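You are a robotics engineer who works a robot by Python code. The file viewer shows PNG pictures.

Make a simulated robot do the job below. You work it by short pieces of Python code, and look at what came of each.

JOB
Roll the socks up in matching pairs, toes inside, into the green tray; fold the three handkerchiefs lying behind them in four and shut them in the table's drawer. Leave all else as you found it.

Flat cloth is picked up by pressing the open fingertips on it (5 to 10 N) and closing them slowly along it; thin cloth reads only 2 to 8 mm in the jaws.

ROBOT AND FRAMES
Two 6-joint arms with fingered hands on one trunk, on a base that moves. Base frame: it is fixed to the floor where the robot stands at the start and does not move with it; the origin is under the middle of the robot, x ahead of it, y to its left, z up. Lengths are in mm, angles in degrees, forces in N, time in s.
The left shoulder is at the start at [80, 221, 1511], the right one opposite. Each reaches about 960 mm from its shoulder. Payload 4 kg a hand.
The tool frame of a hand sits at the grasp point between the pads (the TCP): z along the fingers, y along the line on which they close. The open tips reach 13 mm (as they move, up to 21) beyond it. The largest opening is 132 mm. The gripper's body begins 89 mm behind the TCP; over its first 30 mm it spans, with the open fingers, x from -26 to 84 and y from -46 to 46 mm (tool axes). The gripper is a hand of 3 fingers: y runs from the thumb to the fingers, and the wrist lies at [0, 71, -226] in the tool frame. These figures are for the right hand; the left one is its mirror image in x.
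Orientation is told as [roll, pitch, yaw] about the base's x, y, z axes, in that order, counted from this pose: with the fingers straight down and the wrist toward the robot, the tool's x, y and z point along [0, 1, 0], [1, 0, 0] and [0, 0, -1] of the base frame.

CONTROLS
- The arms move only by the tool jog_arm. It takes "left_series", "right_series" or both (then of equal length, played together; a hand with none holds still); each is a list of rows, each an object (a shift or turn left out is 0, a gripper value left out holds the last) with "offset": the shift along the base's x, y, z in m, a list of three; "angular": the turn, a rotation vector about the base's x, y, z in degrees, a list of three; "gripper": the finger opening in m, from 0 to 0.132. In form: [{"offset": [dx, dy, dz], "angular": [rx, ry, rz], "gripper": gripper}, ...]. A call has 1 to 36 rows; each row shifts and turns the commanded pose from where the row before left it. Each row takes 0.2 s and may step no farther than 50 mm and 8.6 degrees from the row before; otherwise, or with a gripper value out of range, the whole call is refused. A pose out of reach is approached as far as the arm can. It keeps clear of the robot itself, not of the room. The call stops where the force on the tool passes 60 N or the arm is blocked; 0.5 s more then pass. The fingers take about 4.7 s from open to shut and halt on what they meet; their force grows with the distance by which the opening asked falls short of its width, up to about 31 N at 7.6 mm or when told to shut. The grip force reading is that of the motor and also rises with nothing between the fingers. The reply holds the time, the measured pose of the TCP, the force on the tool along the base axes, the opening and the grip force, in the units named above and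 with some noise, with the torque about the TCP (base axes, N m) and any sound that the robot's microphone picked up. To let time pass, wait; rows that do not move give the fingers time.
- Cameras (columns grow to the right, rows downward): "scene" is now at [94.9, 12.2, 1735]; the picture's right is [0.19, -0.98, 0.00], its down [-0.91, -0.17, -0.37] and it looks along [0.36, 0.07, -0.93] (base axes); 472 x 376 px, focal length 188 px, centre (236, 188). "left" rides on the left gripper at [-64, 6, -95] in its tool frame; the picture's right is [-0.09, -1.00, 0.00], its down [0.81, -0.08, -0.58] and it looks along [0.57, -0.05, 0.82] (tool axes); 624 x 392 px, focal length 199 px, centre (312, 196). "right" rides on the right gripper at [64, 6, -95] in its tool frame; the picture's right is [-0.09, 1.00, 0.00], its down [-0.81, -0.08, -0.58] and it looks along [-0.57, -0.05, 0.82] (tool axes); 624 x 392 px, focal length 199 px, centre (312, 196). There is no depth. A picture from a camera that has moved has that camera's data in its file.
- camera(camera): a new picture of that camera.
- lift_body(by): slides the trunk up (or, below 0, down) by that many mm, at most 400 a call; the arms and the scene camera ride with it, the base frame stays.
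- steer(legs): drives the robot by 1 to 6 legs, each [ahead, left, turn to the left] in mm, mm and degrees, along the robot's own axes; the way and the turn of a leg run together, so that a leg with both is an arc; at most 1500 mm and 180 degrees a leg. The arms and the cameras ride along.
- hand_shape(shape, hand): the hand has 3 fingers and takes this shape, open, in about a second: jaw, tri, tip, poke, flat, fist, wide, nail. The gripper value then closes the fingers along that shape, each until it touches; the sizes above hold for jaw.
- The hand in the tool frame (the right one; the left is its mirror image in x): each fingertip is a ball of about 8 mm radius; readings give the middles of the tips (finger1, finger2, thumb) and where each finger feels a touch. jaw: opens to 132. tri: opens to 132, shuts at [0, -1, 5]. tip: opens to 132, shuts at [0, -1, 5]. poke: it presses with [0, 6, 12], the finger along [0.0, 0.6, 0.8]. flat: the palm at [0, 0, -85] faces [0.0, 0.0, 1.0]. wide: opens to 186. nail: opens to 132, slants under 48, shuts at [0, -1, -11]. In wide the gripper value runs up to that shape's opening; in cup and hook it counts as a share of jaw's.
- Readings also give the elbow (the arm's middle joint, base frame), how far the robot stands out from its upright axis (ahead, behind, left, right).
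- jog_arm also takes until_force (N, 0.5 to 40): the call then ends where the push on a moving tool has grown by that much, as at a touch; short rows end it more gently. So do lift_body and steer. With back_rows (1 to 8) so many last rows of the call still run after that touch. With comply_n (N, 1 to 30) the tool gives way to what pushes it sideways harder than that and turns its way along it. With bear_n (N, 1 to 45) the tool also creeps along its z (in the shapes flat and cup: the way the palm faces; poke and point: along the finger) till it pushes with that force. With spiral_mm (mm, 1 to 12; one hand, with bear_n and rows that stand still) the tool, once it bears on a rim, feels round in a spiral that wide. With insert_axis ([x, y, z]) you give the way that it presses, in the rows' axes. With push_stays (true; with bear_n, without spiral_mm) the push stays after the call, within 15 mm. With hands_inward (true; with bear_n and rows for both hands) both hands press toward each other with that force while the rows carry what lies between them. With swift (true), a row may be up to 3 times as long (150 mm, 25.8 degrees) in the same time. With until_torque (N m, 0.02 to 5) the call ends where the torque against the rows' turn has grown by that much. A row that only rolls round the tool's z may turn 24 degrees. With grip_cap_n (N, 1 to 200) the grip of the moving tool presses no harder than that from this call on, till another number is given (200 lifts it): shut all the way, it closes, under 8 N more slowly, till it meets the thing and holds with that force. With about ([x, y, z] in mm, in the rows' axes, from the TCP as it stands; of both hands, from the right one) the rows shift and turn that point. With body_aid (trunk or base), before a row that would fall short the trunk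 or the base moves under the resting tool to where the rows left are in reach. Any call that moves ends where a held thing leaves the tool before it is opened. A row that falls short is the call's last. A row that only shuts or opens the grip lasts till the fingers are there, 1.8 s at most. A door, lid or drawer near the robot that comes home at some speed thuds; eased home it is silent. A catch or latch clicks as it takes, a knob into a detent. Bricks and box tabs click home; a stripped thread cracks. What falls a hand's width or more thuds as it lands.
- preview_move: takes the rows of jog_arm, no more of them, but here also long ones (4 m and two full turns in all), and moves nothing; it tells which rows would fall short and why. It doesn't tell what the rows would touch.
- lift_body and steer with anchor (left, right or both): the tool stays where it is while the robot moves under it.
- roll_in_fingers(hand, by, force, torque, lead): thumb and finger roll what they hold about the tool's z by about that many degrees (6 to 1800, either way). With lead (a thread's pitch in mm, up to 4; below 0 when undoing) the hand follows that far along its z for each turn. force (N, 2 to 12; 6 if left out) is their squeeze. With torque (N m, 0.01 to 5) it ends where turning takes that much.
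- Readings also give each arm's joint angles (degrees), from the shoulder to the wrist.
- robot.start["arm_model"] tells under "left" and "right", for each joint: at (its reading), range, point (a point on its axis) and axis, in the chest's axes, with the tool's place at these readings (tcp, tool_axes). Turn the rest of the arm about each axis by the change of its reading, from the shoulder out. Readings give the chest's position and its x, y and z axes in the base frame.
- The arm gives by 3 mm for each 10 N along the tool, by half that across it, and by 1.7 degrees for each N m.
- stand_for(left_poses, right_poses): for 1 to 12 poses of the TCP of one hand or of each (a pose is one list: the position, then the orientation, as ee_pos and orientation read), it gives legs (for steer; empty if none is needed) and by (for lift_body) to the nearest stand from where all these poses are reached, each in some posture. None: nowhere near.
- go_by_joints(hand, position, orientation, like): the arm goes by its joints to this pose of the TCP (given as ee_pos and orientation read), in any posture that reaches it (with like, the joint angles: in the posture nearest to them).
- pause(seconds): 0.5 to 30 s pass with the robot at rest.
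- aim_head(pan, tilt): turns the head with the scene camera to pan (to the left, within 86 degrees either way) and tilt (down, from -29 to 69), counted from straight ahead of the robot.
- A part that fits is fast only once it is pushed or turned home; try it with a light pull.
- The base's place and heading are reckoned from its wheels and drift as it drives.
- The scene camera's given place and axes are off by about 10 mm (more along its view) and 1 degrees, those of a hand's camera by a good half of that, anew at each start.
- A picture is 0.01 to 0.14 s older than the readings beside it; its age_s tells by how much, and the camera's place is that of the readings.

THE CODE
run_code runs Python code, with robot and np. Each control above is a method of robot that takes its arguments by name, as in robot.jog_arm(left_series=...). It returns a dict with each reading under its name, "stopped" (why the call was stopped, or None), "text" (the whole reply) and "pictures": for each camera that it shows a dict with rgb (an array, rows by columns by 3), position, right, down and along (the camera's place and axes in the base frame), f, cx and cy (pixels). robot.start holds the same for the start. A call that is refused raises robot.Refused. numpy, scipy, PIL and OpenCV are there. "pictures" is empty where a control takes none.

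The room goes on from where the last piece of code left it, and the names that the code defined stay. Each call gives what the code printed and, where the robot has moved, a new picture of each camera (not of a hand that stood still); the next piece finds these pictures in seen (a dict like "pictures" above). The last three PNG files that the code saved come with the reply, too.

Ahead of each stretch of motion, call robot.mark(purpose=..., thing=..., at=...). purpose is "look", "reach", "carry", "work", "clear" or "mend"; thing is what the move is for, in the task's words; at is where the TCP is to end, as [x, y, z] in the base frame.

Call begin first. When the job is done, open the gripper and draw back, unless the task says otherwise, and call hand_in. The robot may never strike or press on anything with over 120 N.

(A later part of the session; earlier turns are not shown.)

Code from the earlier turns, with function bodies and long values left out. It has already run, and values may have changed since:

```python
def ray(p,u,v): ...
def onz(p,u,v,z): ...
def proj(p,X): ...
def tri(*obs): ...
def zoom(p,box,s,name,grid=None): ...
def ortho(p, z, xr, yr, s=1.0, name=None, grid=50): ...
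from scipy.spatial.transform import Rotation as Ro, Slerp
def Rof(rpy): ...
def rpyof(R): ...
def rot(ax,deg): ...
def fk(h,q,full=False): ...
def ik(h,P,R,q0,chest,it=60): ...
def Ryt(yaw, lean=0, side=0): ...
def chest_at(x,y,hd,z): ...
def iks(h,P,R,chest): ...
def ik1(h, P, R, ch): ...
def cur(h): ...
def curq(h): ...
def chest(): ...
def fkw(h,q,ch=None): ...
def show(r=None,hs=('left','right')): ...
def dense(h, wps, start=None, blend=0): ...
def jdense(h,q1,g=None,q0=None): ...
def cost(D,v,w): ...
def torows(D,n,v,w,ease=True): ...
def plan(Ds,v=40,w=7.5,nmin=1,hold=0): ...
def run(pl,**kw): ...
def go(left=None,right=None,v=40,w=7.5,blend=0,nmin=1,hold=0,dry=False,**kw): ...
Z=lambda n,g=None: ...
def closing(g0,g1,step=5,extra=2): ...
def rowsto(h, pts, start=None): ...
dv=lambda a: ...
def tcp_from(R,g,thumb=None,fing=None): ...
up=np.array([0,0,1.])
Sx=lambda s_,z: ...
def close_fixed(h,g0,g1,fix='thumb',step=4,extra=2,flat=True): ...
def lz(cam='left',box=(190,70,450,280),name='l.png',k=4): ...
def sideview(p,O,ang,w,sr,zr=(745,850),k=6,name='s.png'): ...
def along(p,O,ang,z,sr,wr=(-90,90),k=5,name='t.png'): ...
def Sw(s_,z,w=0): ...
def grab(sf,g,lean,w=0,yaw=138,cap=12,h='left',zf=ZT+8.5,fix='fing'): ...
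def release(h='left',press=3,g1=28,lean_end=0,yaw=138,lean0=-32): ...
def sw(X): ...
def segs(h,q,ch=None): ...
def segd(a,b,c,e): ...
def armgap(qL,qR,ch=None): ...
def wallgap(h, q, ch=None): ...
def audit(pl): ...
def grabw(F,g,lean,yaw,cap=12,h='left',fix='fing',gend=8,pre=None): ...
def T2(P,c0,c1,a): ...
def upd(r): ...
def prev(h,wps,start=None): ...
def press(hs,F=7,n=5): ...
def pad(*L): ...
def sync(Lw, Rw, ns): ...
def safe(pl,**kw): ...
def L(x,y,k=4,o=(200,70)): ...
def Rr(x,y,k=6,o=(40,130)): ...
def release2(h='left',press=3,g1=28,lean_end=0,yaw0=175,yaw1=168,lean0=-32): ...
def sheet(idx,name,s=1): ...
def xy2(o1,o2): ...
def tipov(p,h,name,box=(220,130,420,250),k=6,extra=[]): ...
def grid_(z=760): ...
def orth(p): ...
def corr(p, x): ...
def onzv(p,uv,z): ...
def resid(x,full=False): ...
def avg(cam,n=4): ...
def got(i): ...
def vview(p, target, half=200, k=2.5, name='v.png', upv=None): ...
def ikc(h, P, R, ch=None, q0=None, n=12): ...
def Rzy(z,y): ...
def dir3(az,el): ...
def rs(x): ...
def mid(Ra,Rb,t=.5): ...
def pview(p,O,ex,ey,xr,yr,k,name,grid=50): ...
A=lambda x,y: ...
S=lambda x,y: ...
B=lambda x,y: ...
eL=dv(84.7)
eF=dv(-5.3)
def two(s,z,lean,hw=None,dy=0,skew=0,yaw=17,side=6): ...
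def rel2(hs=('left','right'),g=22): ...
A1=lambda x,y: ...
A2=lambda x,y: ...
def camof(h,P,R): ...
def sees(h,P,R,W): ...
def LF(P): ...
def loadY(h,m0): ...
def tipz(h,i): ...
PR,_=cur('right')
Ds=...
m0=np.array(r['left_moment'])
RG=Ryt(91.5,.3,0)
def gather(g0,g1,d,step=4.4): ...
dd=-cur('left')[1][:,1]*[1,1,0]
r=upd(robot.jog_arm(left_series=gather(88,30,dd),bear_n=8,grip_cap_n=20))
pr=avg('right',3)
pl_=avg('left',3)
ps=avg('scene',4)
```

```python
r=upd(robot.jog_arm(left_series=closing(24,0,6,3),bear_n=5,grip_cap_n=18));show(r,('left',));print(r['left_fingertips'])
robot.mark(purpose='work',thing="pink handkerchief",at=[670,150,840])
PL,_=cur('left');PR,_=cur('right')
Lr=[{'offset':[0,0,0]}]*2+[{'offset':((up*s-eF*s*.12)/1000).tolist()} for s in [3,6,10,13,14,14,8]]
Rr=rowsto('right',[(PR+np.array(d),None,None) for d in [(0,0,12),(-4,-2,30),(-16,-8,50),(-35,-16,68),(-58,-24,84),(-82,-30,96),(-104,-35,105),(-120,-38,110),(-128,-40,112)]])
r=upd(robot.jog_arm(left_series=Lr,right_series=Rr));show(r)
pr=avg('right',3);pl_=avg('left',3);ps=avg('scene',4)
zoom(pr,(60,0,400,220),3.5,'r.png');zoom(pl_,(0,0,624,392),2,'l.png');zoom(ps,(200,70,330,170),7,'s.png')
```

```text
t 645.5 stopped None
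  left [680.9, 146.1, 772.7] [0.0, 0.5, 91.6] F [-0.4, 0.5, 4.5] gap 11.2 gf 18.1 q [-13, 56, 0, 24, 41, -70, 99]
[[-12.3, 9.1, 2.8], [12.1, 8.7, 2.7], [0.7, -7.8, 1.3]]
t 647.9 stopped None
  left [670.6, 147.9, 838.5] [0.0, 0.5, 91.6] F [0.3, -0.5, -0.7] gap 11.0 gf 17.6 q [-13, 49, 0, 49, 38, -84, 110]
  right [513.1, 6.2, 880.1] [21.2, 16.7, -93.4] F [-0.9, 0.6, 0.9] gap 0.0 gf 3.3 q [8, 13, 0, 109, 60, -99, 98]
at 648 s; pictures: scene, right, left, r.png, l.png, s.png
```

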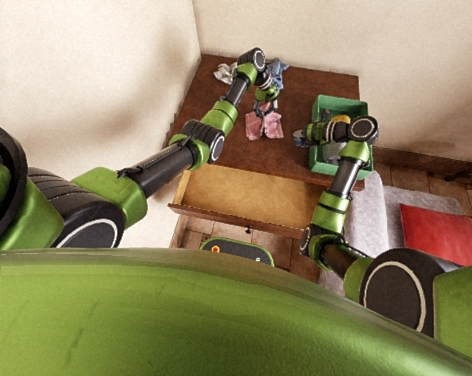

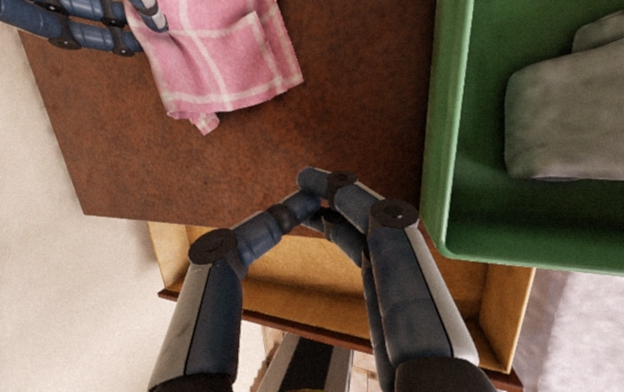

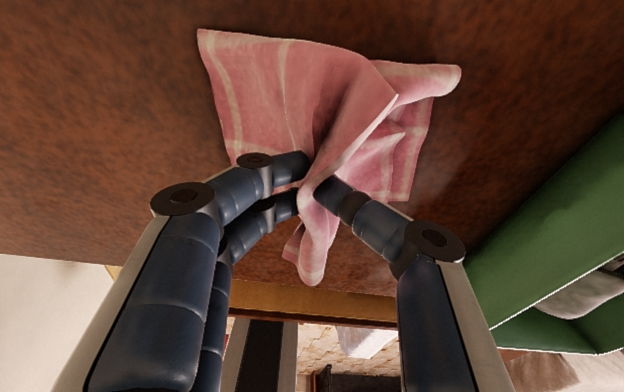

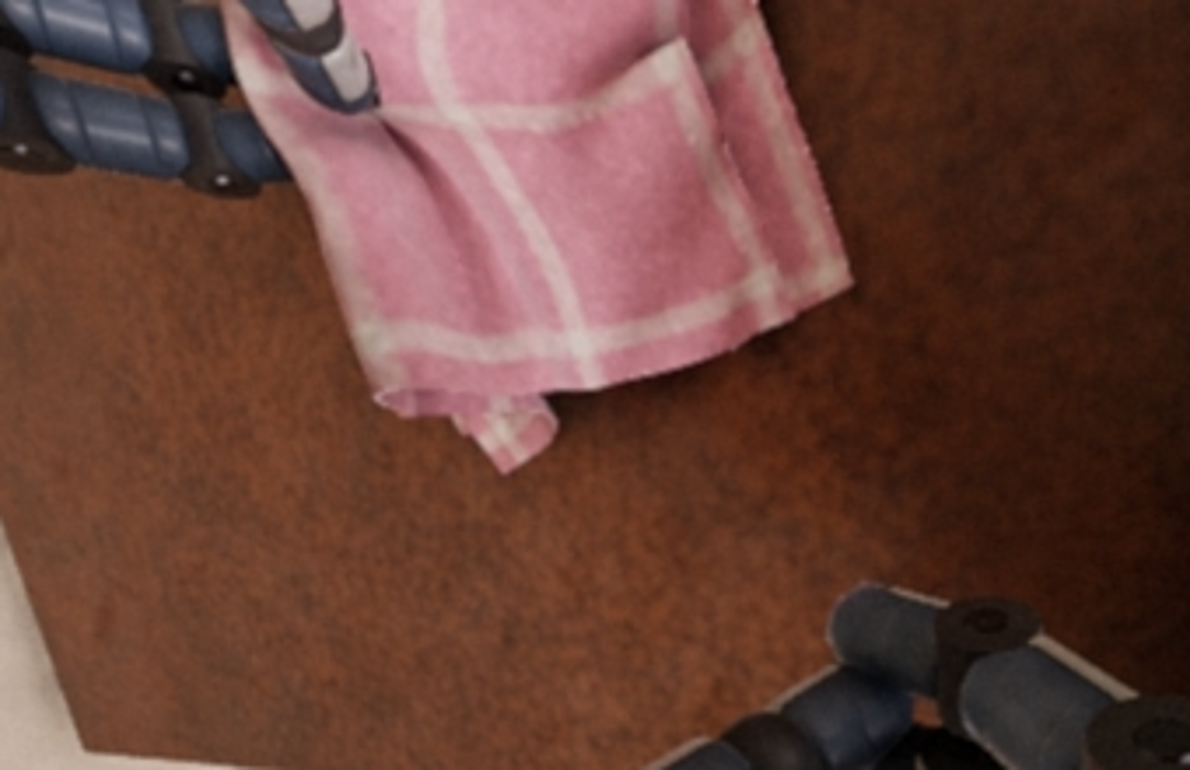

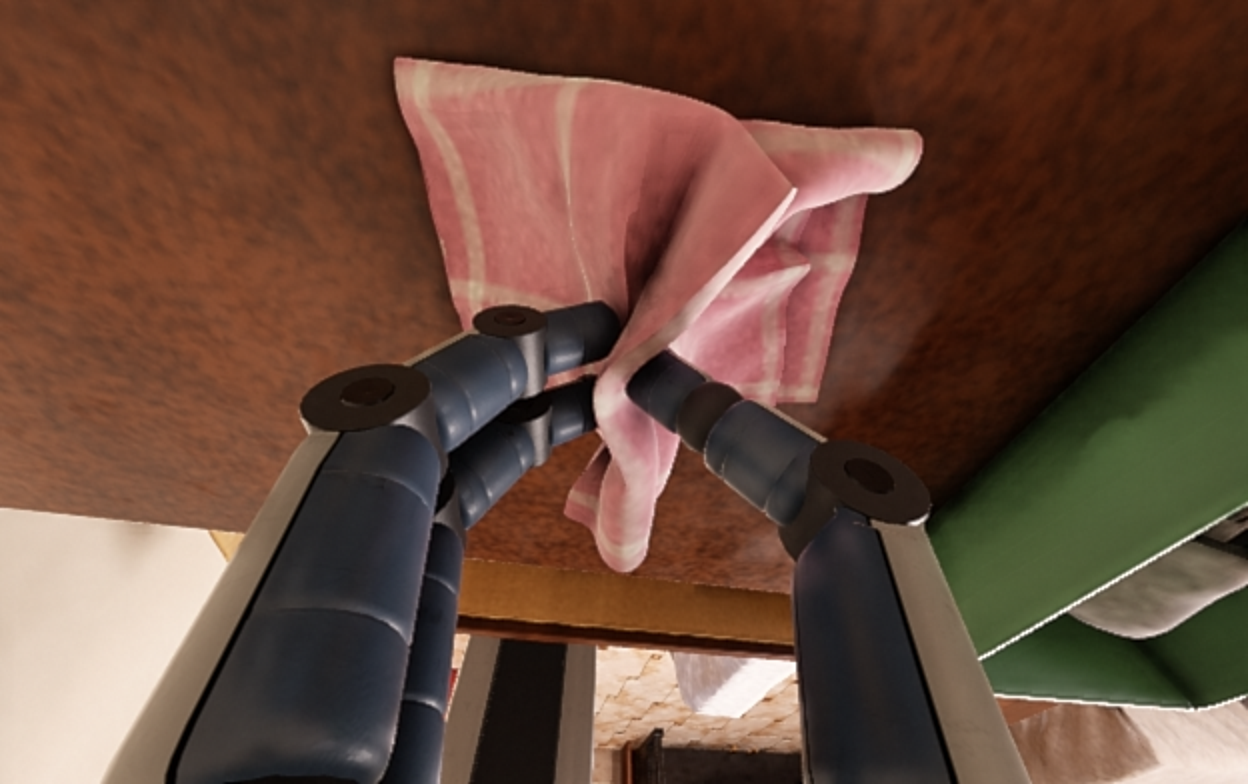

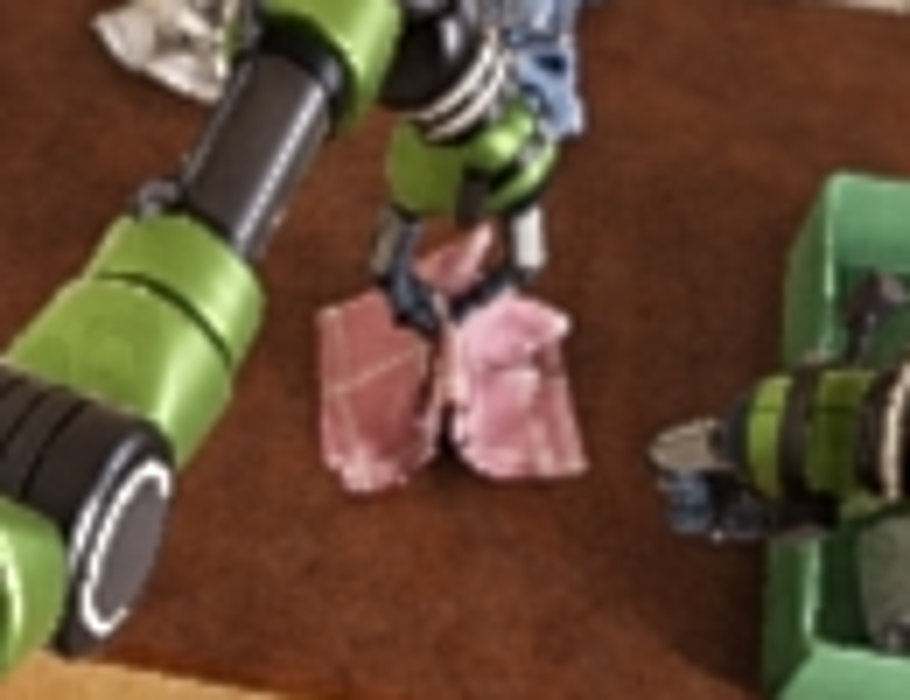

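```python
def FL(F,L,z): return eF*F+eL*L+up*z
robot.mark(purpose='carry',thing="pink handkerchief",at=FL(470,330,915).round().tolist())
r=go(left=[(np.array([655,155,905.]),None,None),(FL(560,270,925),Ryt(88,0,3),None),(FL(470,330,915),Ryt(84.7,-3,5),None)],v=24,w=3,blend=30);show(r)
pr=avg('right',3);pl_=avg('left',3);ps=avg('scene',6)
P=cur('left')[0]
vview(pr,P-[0,0,40],(130,110),3.5,'r.png');zoom(pl_,(0,0,624,392),2,'l.png');u,v=proj(ps,P);zoom(ps,(int(u)-50,int(v)-35,int(u)+50,int(v)+45),9,'s.png')
```

```text
plan left n 13 margin 0 bad rows [11, 12] [  -5.   21.    0.  112.   42. -115.  119.]
t 650.8 stopped None
  left [516.0, 270.3, 915.8] [-4.5, -2.2, 85.5] F [1.1, 0.1, -0.4] gap 11.0 gf 17.5 q [-6, 24, 0, 109, 42, -115, 119]
  right [512.9, 6.7, 879.3] [21.1, 16.7, -93.4] F [-0.7, 0.9, 0.8] gap 1.1 gf 3.1 q [8, 13, 0, 109, 60, -99, 98]
at 652 s; pictures: scene, left, r.png, l.png, s.png
```

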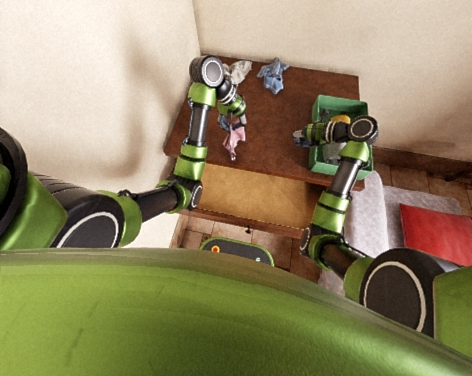

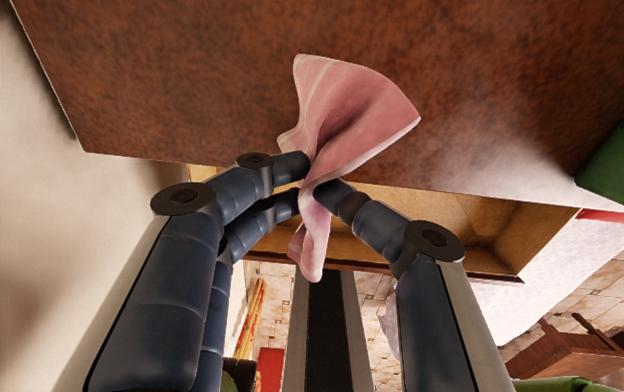

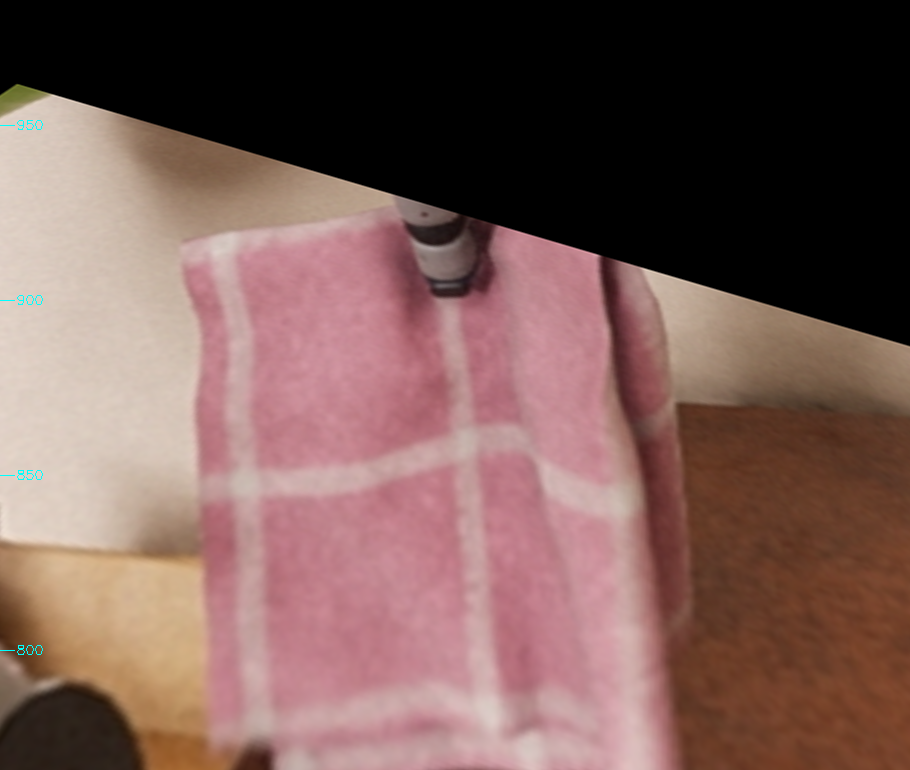

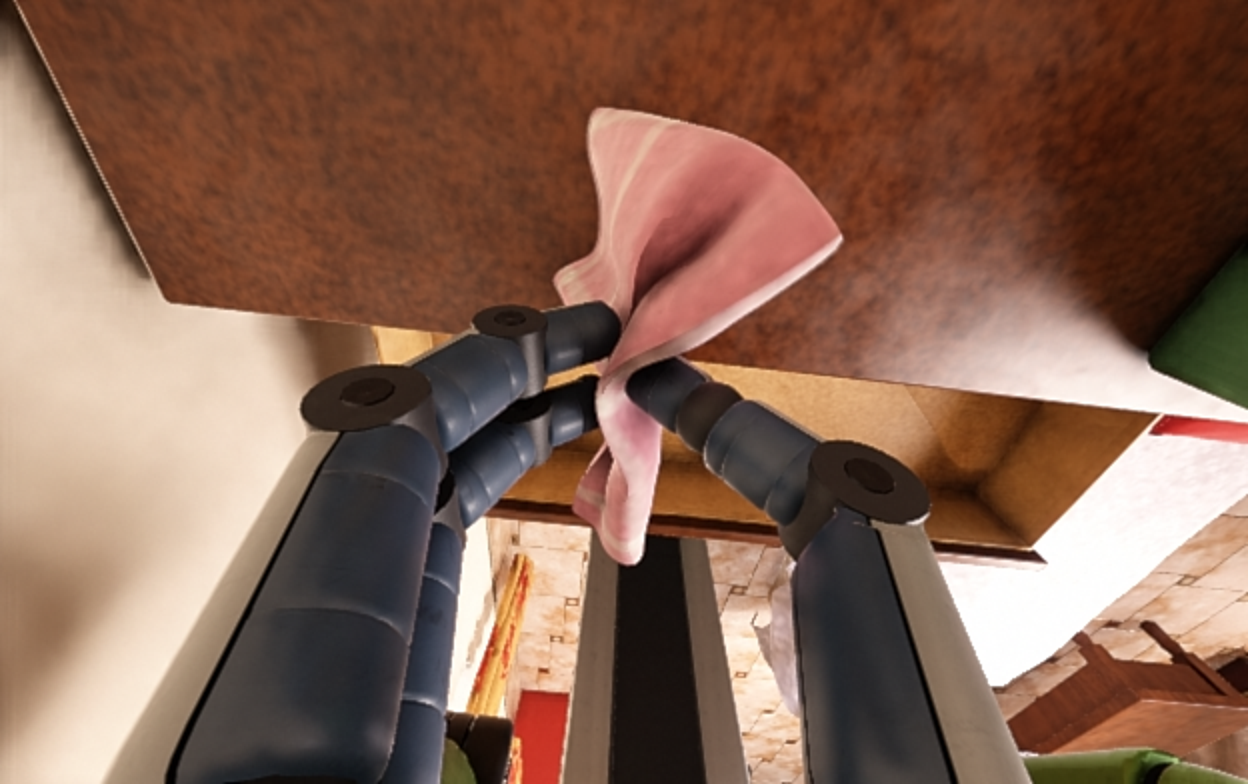

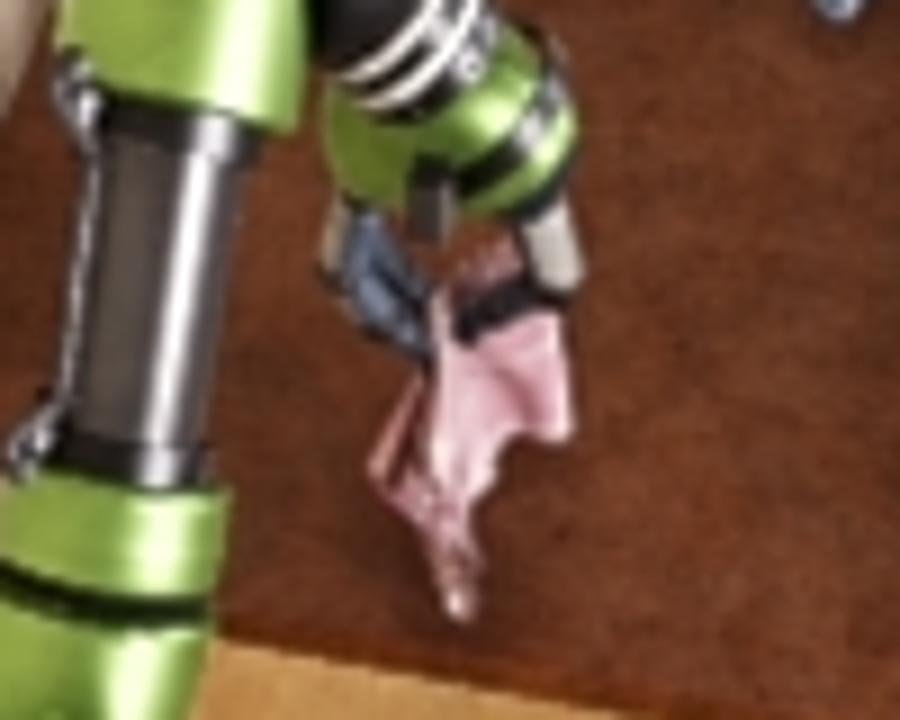

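```python
vview(pr,P-[0,0,70],(130,120),3.5,'r.png')
def follow(h,wps,ch,q0=None,start=None,n=6):
    P0,R0_=start or cur(h);q=curq(h) if q0 is None else q0;out=[]
    for P,R in wps:
        rv=Ro.from_matrix(R@R0_.T).as_rotvec();mm=999;okk=True
        for t in np.linspace(0,1,n+1)[1:]:
            q,ok,m=ik(h,P0+(np.array(P,float)-P0)*t,Ro.from_rotvec(rv*t).as_matrix()@R0_,q,ch);mm=min(mm,m);okk&=bool(ok)
        out.append((q.round().astype(int).tolist(),okk,round(mm)));P0,R0_=np.array(P,float),R
    return out
c0,cR=chest()
for dz in (0,60,120):
  ch=(c0+up*dz,cR);st=(cur('left')[0]+up*dz,cur('left')[1])
  print('dz',dz)
  A=[(FL(312,470,900),Ryt(84.7,-14,16)),(FL(312,480,780),Ryt(84.7,-15,10)),(FL(312,440,715),Ryt(84.7,-25,5)),(FL(312,350,648),Ryt(84.7,-35,0))]
  for o in follow('left',A,ch,start=st): print('  A',o)
  B=[(FL(312,330,900),Ryt(84.7,0,22)),(FL(312,270,780),Ryt(84.7,5,15)),(FL(312,310,715),Ryt(84.7,15,10)),(FL(312,400,648),Ryt(84.7,28,4))]
  for o in follow('left',B,ch,start=st): print('  B',o)
```

```text
dz 0
  A ([14, -6, 0, 146, 36, -115, 97], False, 0)
  A ([13, -14, 0, 130, 28, -110, 86], False, 0)
  A ([-4, -14, 0, 119, 15, -98, 96], True, 7)
  A ([-26, -6, 0, 99, 5, -91, 116], True, 18)
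  B ([-7, -13, 0, 147, 38, -104, 109], False, 0)
  B ([-15, -17, 0, 129, 40, -85, 105], True, 2)
  B ([2, -17, 0, 115, 55, -90, 87], True, 20)
  B ([26, -7, 0, 90, 64, -109, 69], True, 6)
dz 60
  A ([13, -14, 0, 140, 32, -113, 89], False, 0)
  A ([13, -16, 0, 121, 27, -100, 81], True, 4)
  A ([-4, -15, 0, 109, 15, -89, 94], True, 17)
  A ([-26, -5, 0, 88, 5, -81, 115], True, 28)
  B ([-7, -20, 0, 141, 37, -93, 101], True, 1)
  B ([-15, -19, 0, 120, 41, -77, 98], True, 9)
  B ([2, -16, 0, 105, 56, -85, 79], True, 29)
  B ([26, -4, 0, 76, 61, -104, 59], True, 11)
dz 120
  A ([13, -18, 0, 132, 30, -103, 83], False, 0)
  A ([13, -17, 0, 112, 27, -91, 76], True, 14)
  A ([-4, -14, 0, 98, 15, -79, 91], True, 26)
  A ([-26, -2, 0, 74, 5, -70, 114], True, 38)
  B ([-7, -23, 0, 133, 37, -84, 93], True, 2)
  B ([-15, -19, 0, 110, 43, -69, 91], True, 18)
  B ([2, -14, 0, 93, 57, -79, 71], True, 36)
  B ([26, 2, 0, 58, 59, -98, 49], True, 17)
at 652 s; pictures: r.png
```

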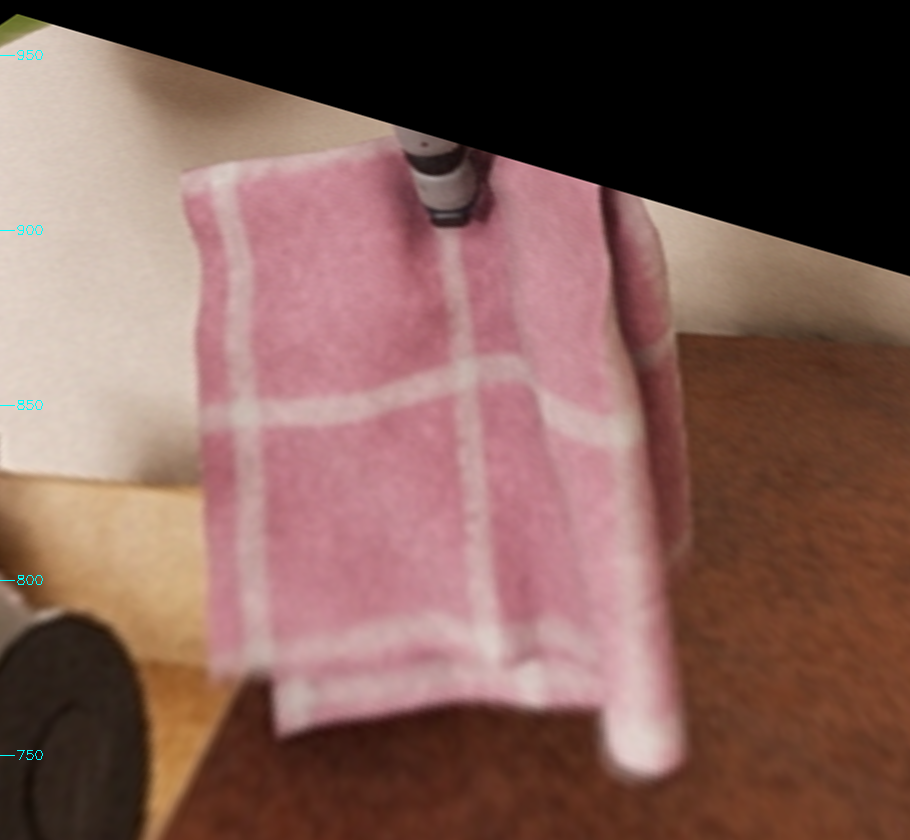

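```python
robot.mark(purpose='carry',thing="pink handkerchief",at=FL(314,72,785).round().tolist())
ch=(c0+up*100,cR);st=(cur('left')[0]+up*100,cur('left')[1])
B=[(FL(400,220,960),Ryt(84.7,-2,12)),(FL(322,110,890),Ryt(84.7,0,10)),(FL(314,72,790),Ryt(84.7,2,5)),(FL(314,140,728),Ryt(84.7,14,3)),(FL(314,237,646),Ryt(84.7,30,0))]
res=follow('left',B,ch,start=st)
for o in res: print(o,round(armgap(np.array(o[0],float),curq('right'),ch)))
r=upd(robot.lift_body(by=100));print(chest()[0])
pl=plan({'left':dense('left',[(p,R,None) for p,R in B[:3]],blend=40)},v=26,w=3)
r=safe(pl);show(r)
pr=avg('right',3);pl_=avg('left',3);ps=avg('scene',6)
P=cur('left')[0]
zoom(pr,(0,0,624,392),2,'r.png');zoom(pl_,(0,0,624,392),2,'l.png');u,v=proj(ps,P);zoom(ps,(int(u)-60,int(v)-45,int(u)+60,int(v)+55),8,'s.png')
```

```text
([-22, 7, 0, 121, 31, -100, 122], True, 2) 120
([-42, 1, 0, 115, 23, -82, 132], True, 18) 86
([-44, 3, 0, 96, 28, -67, 128], True, 35) 107
([-29, -6, 0, 91, 51, -62, 102], True, 47) 194
([-3, -3, 0, 66, 73, -78, 65], True, 37) 316
[ -51.7  213.1 1371.1]
plan left n 17 margin 1 bad rows [] [-44.   3.   0.  96.  28. -67. 128.]
rows 17 min arm gap 80 (row 11), wall gap 152, min z L 790 R 979
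t 658.1 stopped None
  left [319.1, 42.5, 791.5] [-5.0, 2.0, 84.9] F [1.2, 0.2, -0.3] gap 11.0 gf 18.0 q [-44, 2, 0, 96, 28, -67, 129]
  right [512.6, 6.2, 979.6] [21.1, 16.7, -93.4] F [-0.7, 0.8, 0.9] gap 0.9 gf 3.0 q [8, 13, 0, 109, 60, -99, 98]
at 658 s; pictures: scene, right, left, r.png, l.png, s.png
```

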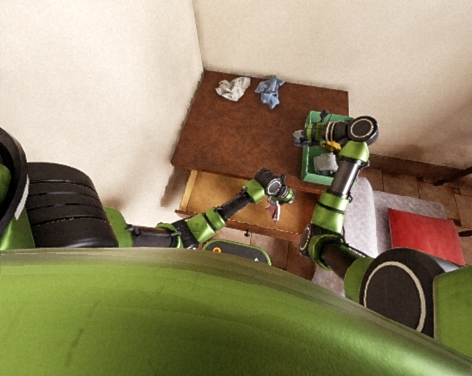

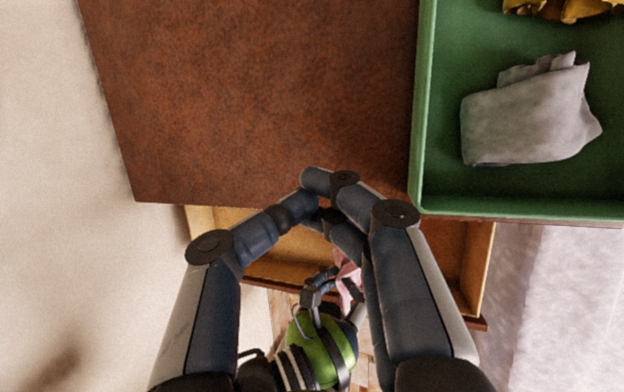

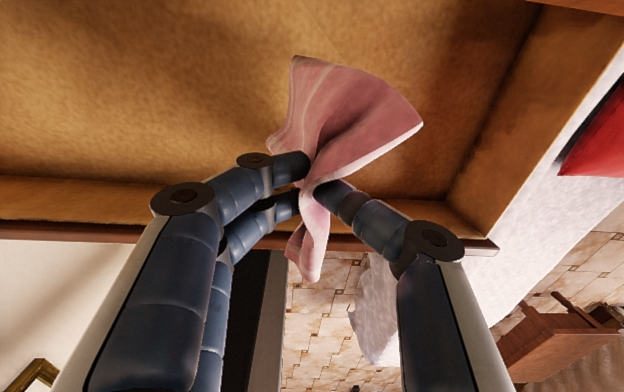

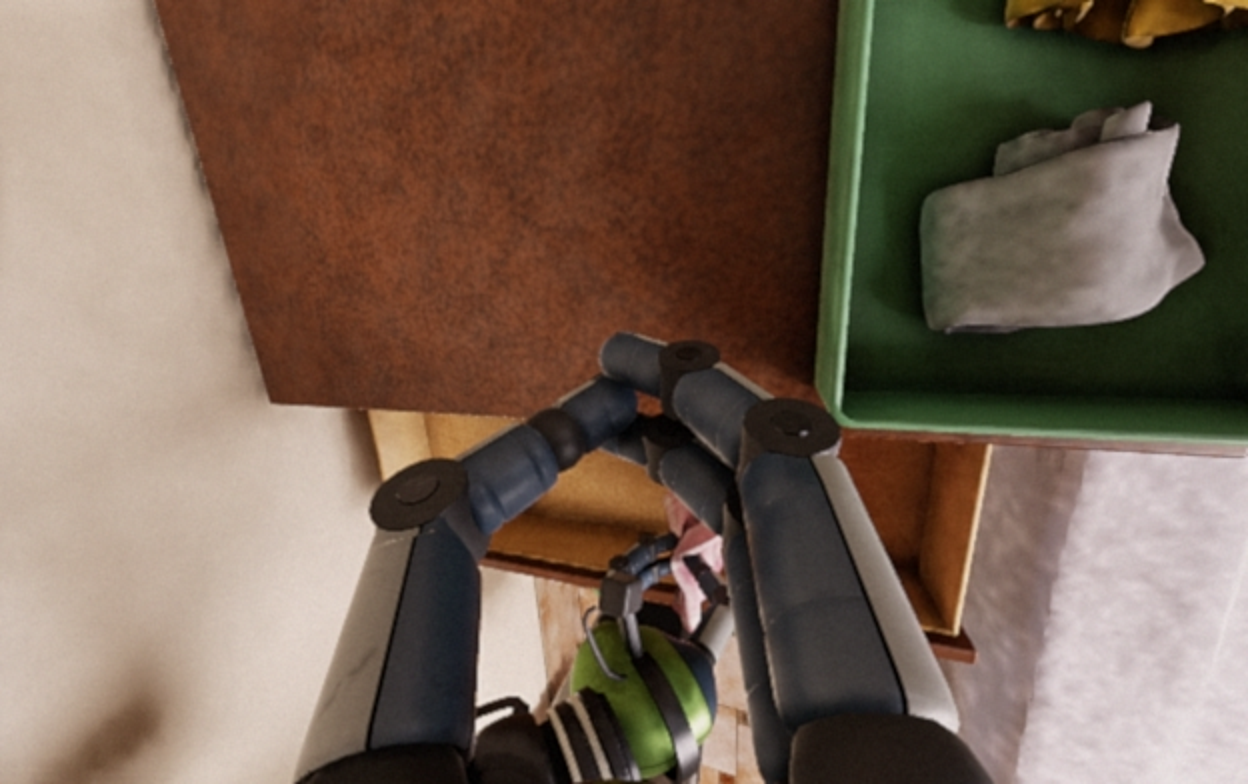

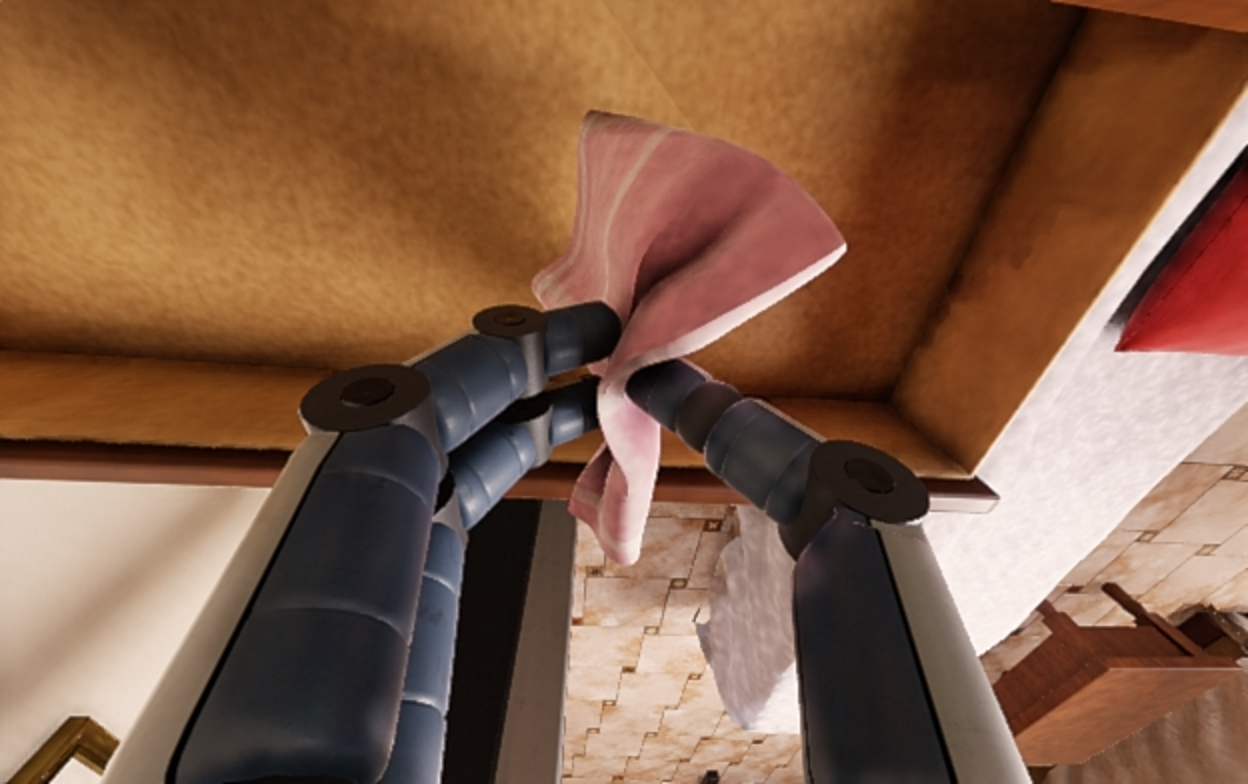

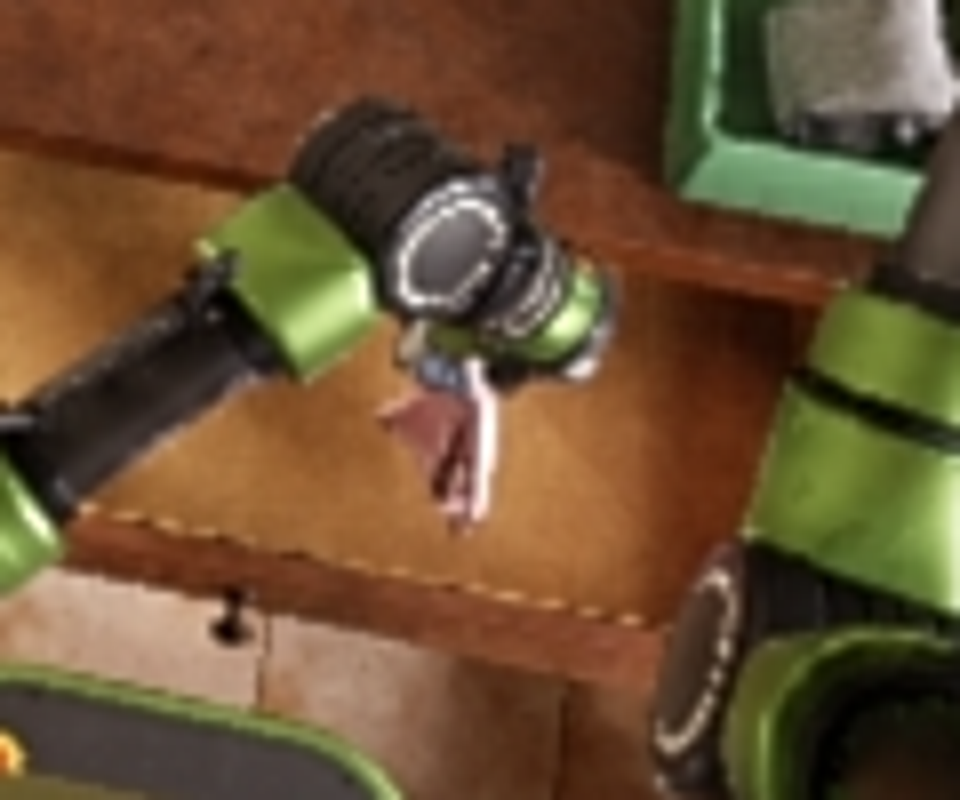

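```python
for z in (615,620,625,630): print(z,LF(onz(pl_,892/2,398/2,z)),LF(onz(pl_,100/2,355/2,z)),LF(onz(pl_,1085/2,12/2,z)))
for z in (700,705): print(z,LF(onz(pl_,972/2,470/2,z)))
robot.mark(purpose='carry',thing="pink handkerchief",at=FL(314,240,647).round().tolist())
W=[(FL(314,74,762),Ryt(84.7,3,4)),(FL(314,100,742),Ryt(84.7,8,3)),(FL(314,140,728),Ryt(84.7,14,2)),(FL(314,175,704),Ryt(84.7,20,1))]
r=go(left=[(p,R,None) for p,R in W],v=13,w=2.5,blend=12);show(r,('left',))
pr=avg('right',3);pl_=avg('left',3);ps=avg('scene',6)
P=cur('left')[0]
zoom(pr,(200,200,450,350),4,'r.png');zoom(pl_,(0,0,624,392),2,'l.png');u,v=proj(ps,P);zoom(ps,(int(u)-60,int(v)-45,int(u)+60,int(v)+55),8,'s.png')
```

```text
615 [ 215.6 -170.1] [210.  424.4] [ 455.1 -167.6]
620 [ 218.3 -165.5] [212.9 418.1] [ 453.4 -163. ]
625 [ 221.1 -160.8] [215.7 411.8] [ 451.7 -158.4]
630 [ 223.8 -156.2] [218.6 405.4] [ 450.1 -153.8]
700 [ 212.5 -170.4]
705 [ 216.6 -163.7]
t 661.3 stopped None
  left [329.0, 146.2, 704.1] [-1.1, 19.8, 84.1] F [1.0, -1.3, -0.1] gap 10.8 gf 18.0 q [-20, -7, 0, 86, 62, -67, 89]
at 661 s; pictures: scene, left, r.png, l.png, s.png
```

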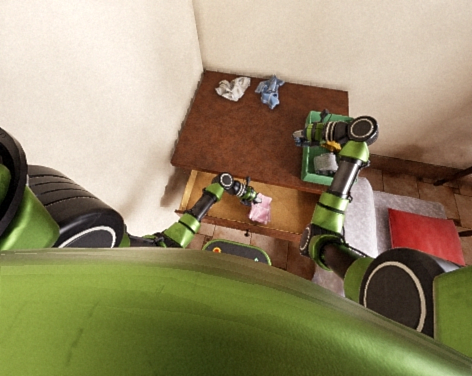

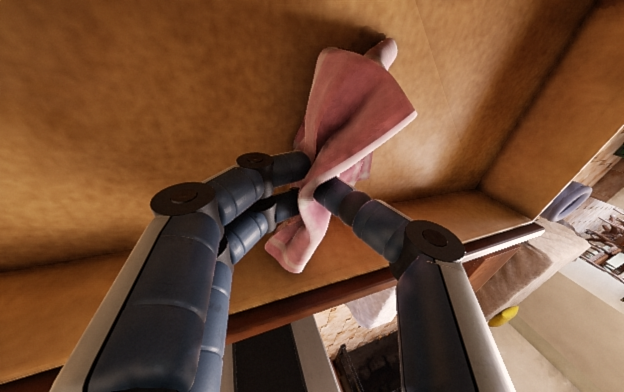

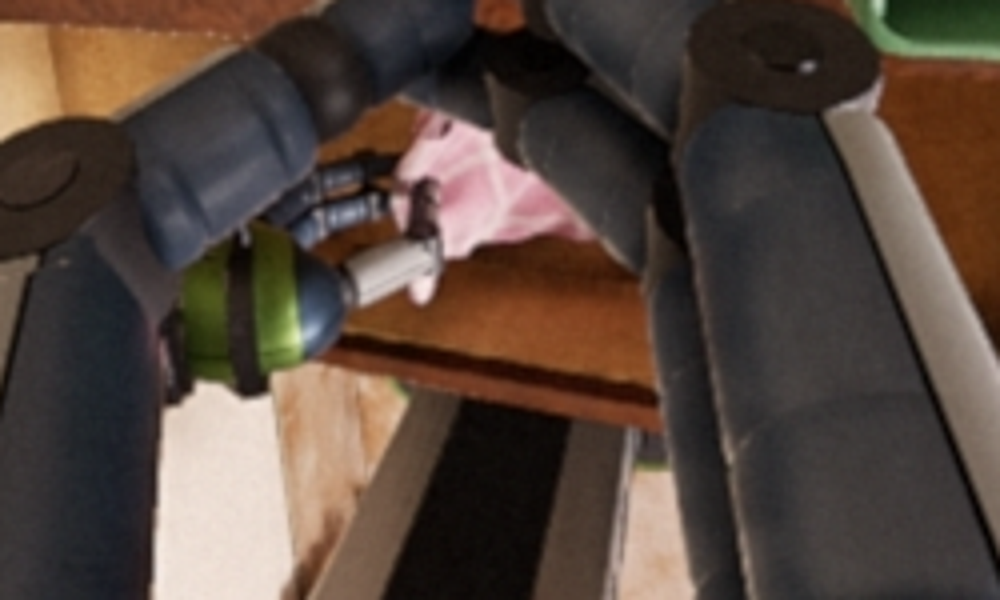

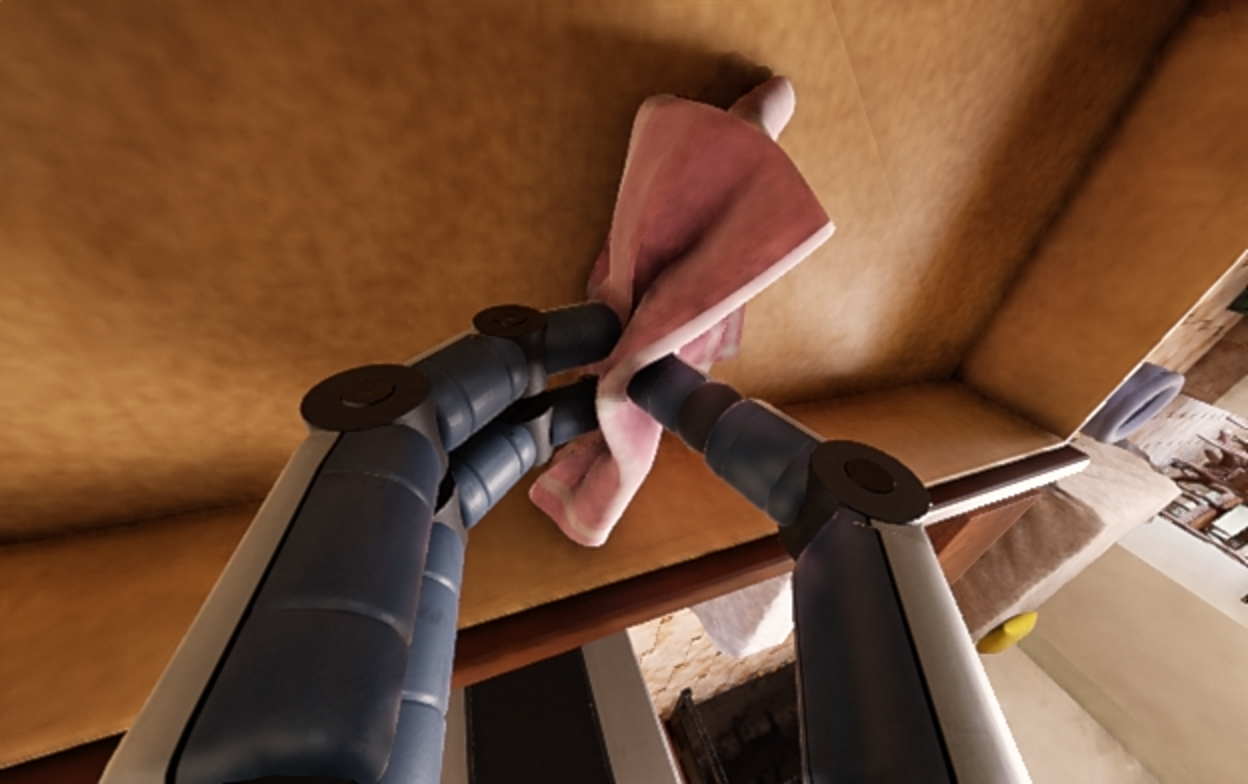

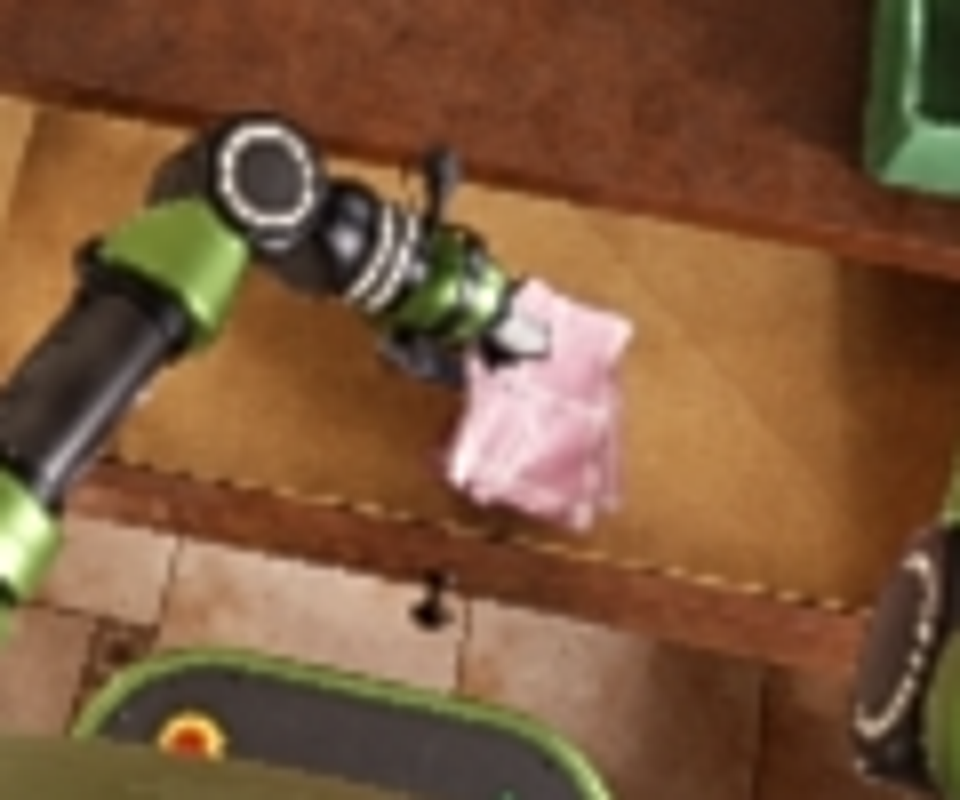

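```python
W=[(FL(315,208,682),Ryt(84.7,26,0)),(FL(316,232,662),Ryt(84.7,32,0)),(FL(316,250,648),Ryt(84.7,36,0))]
print([ (o,round(wallgap('left',np.array(o[0],float)))) for o in follow('left',W,chest())])
r=go(left=[(p,R,None) for p,R in W],v=11,w=2.5,blend=10,until_force=8);show(r,('left',))
pr=avg('right',3);pl_=avg('left',3);ps=avg('scene',6)
P=cur('left')[0]
zoom(pr,(200,200,450,350),4,'r.png');zoom(pl_,(0,0,624,392),2,'l.png');u,v=proj(ps,P);zoom(ps,(int(u)-50,int(v)-40,int(u)+60,int(v)+45),9,'s.png')
```

```text
[(([-10, -6, 0, 78, 70, -74, 77], True, 41), 151), (([-3, -3, 0, 68, 75, -80, 67], True, 35), 152), (([2, 0, 0, 60, 77, -85, 60], True, 30), 147)]
t 665.7 stopped None
  left [337.7, 219.4, 647.6] [-0.2, 36.2, 84.5] F [1.8, -1.8, 0.3] gap 10.8 gf 18.1 q [2, -1, 0, 60, 77, -85, 59]
at 666 s; pictures: scene, left, r.png, l.png, s.png
```

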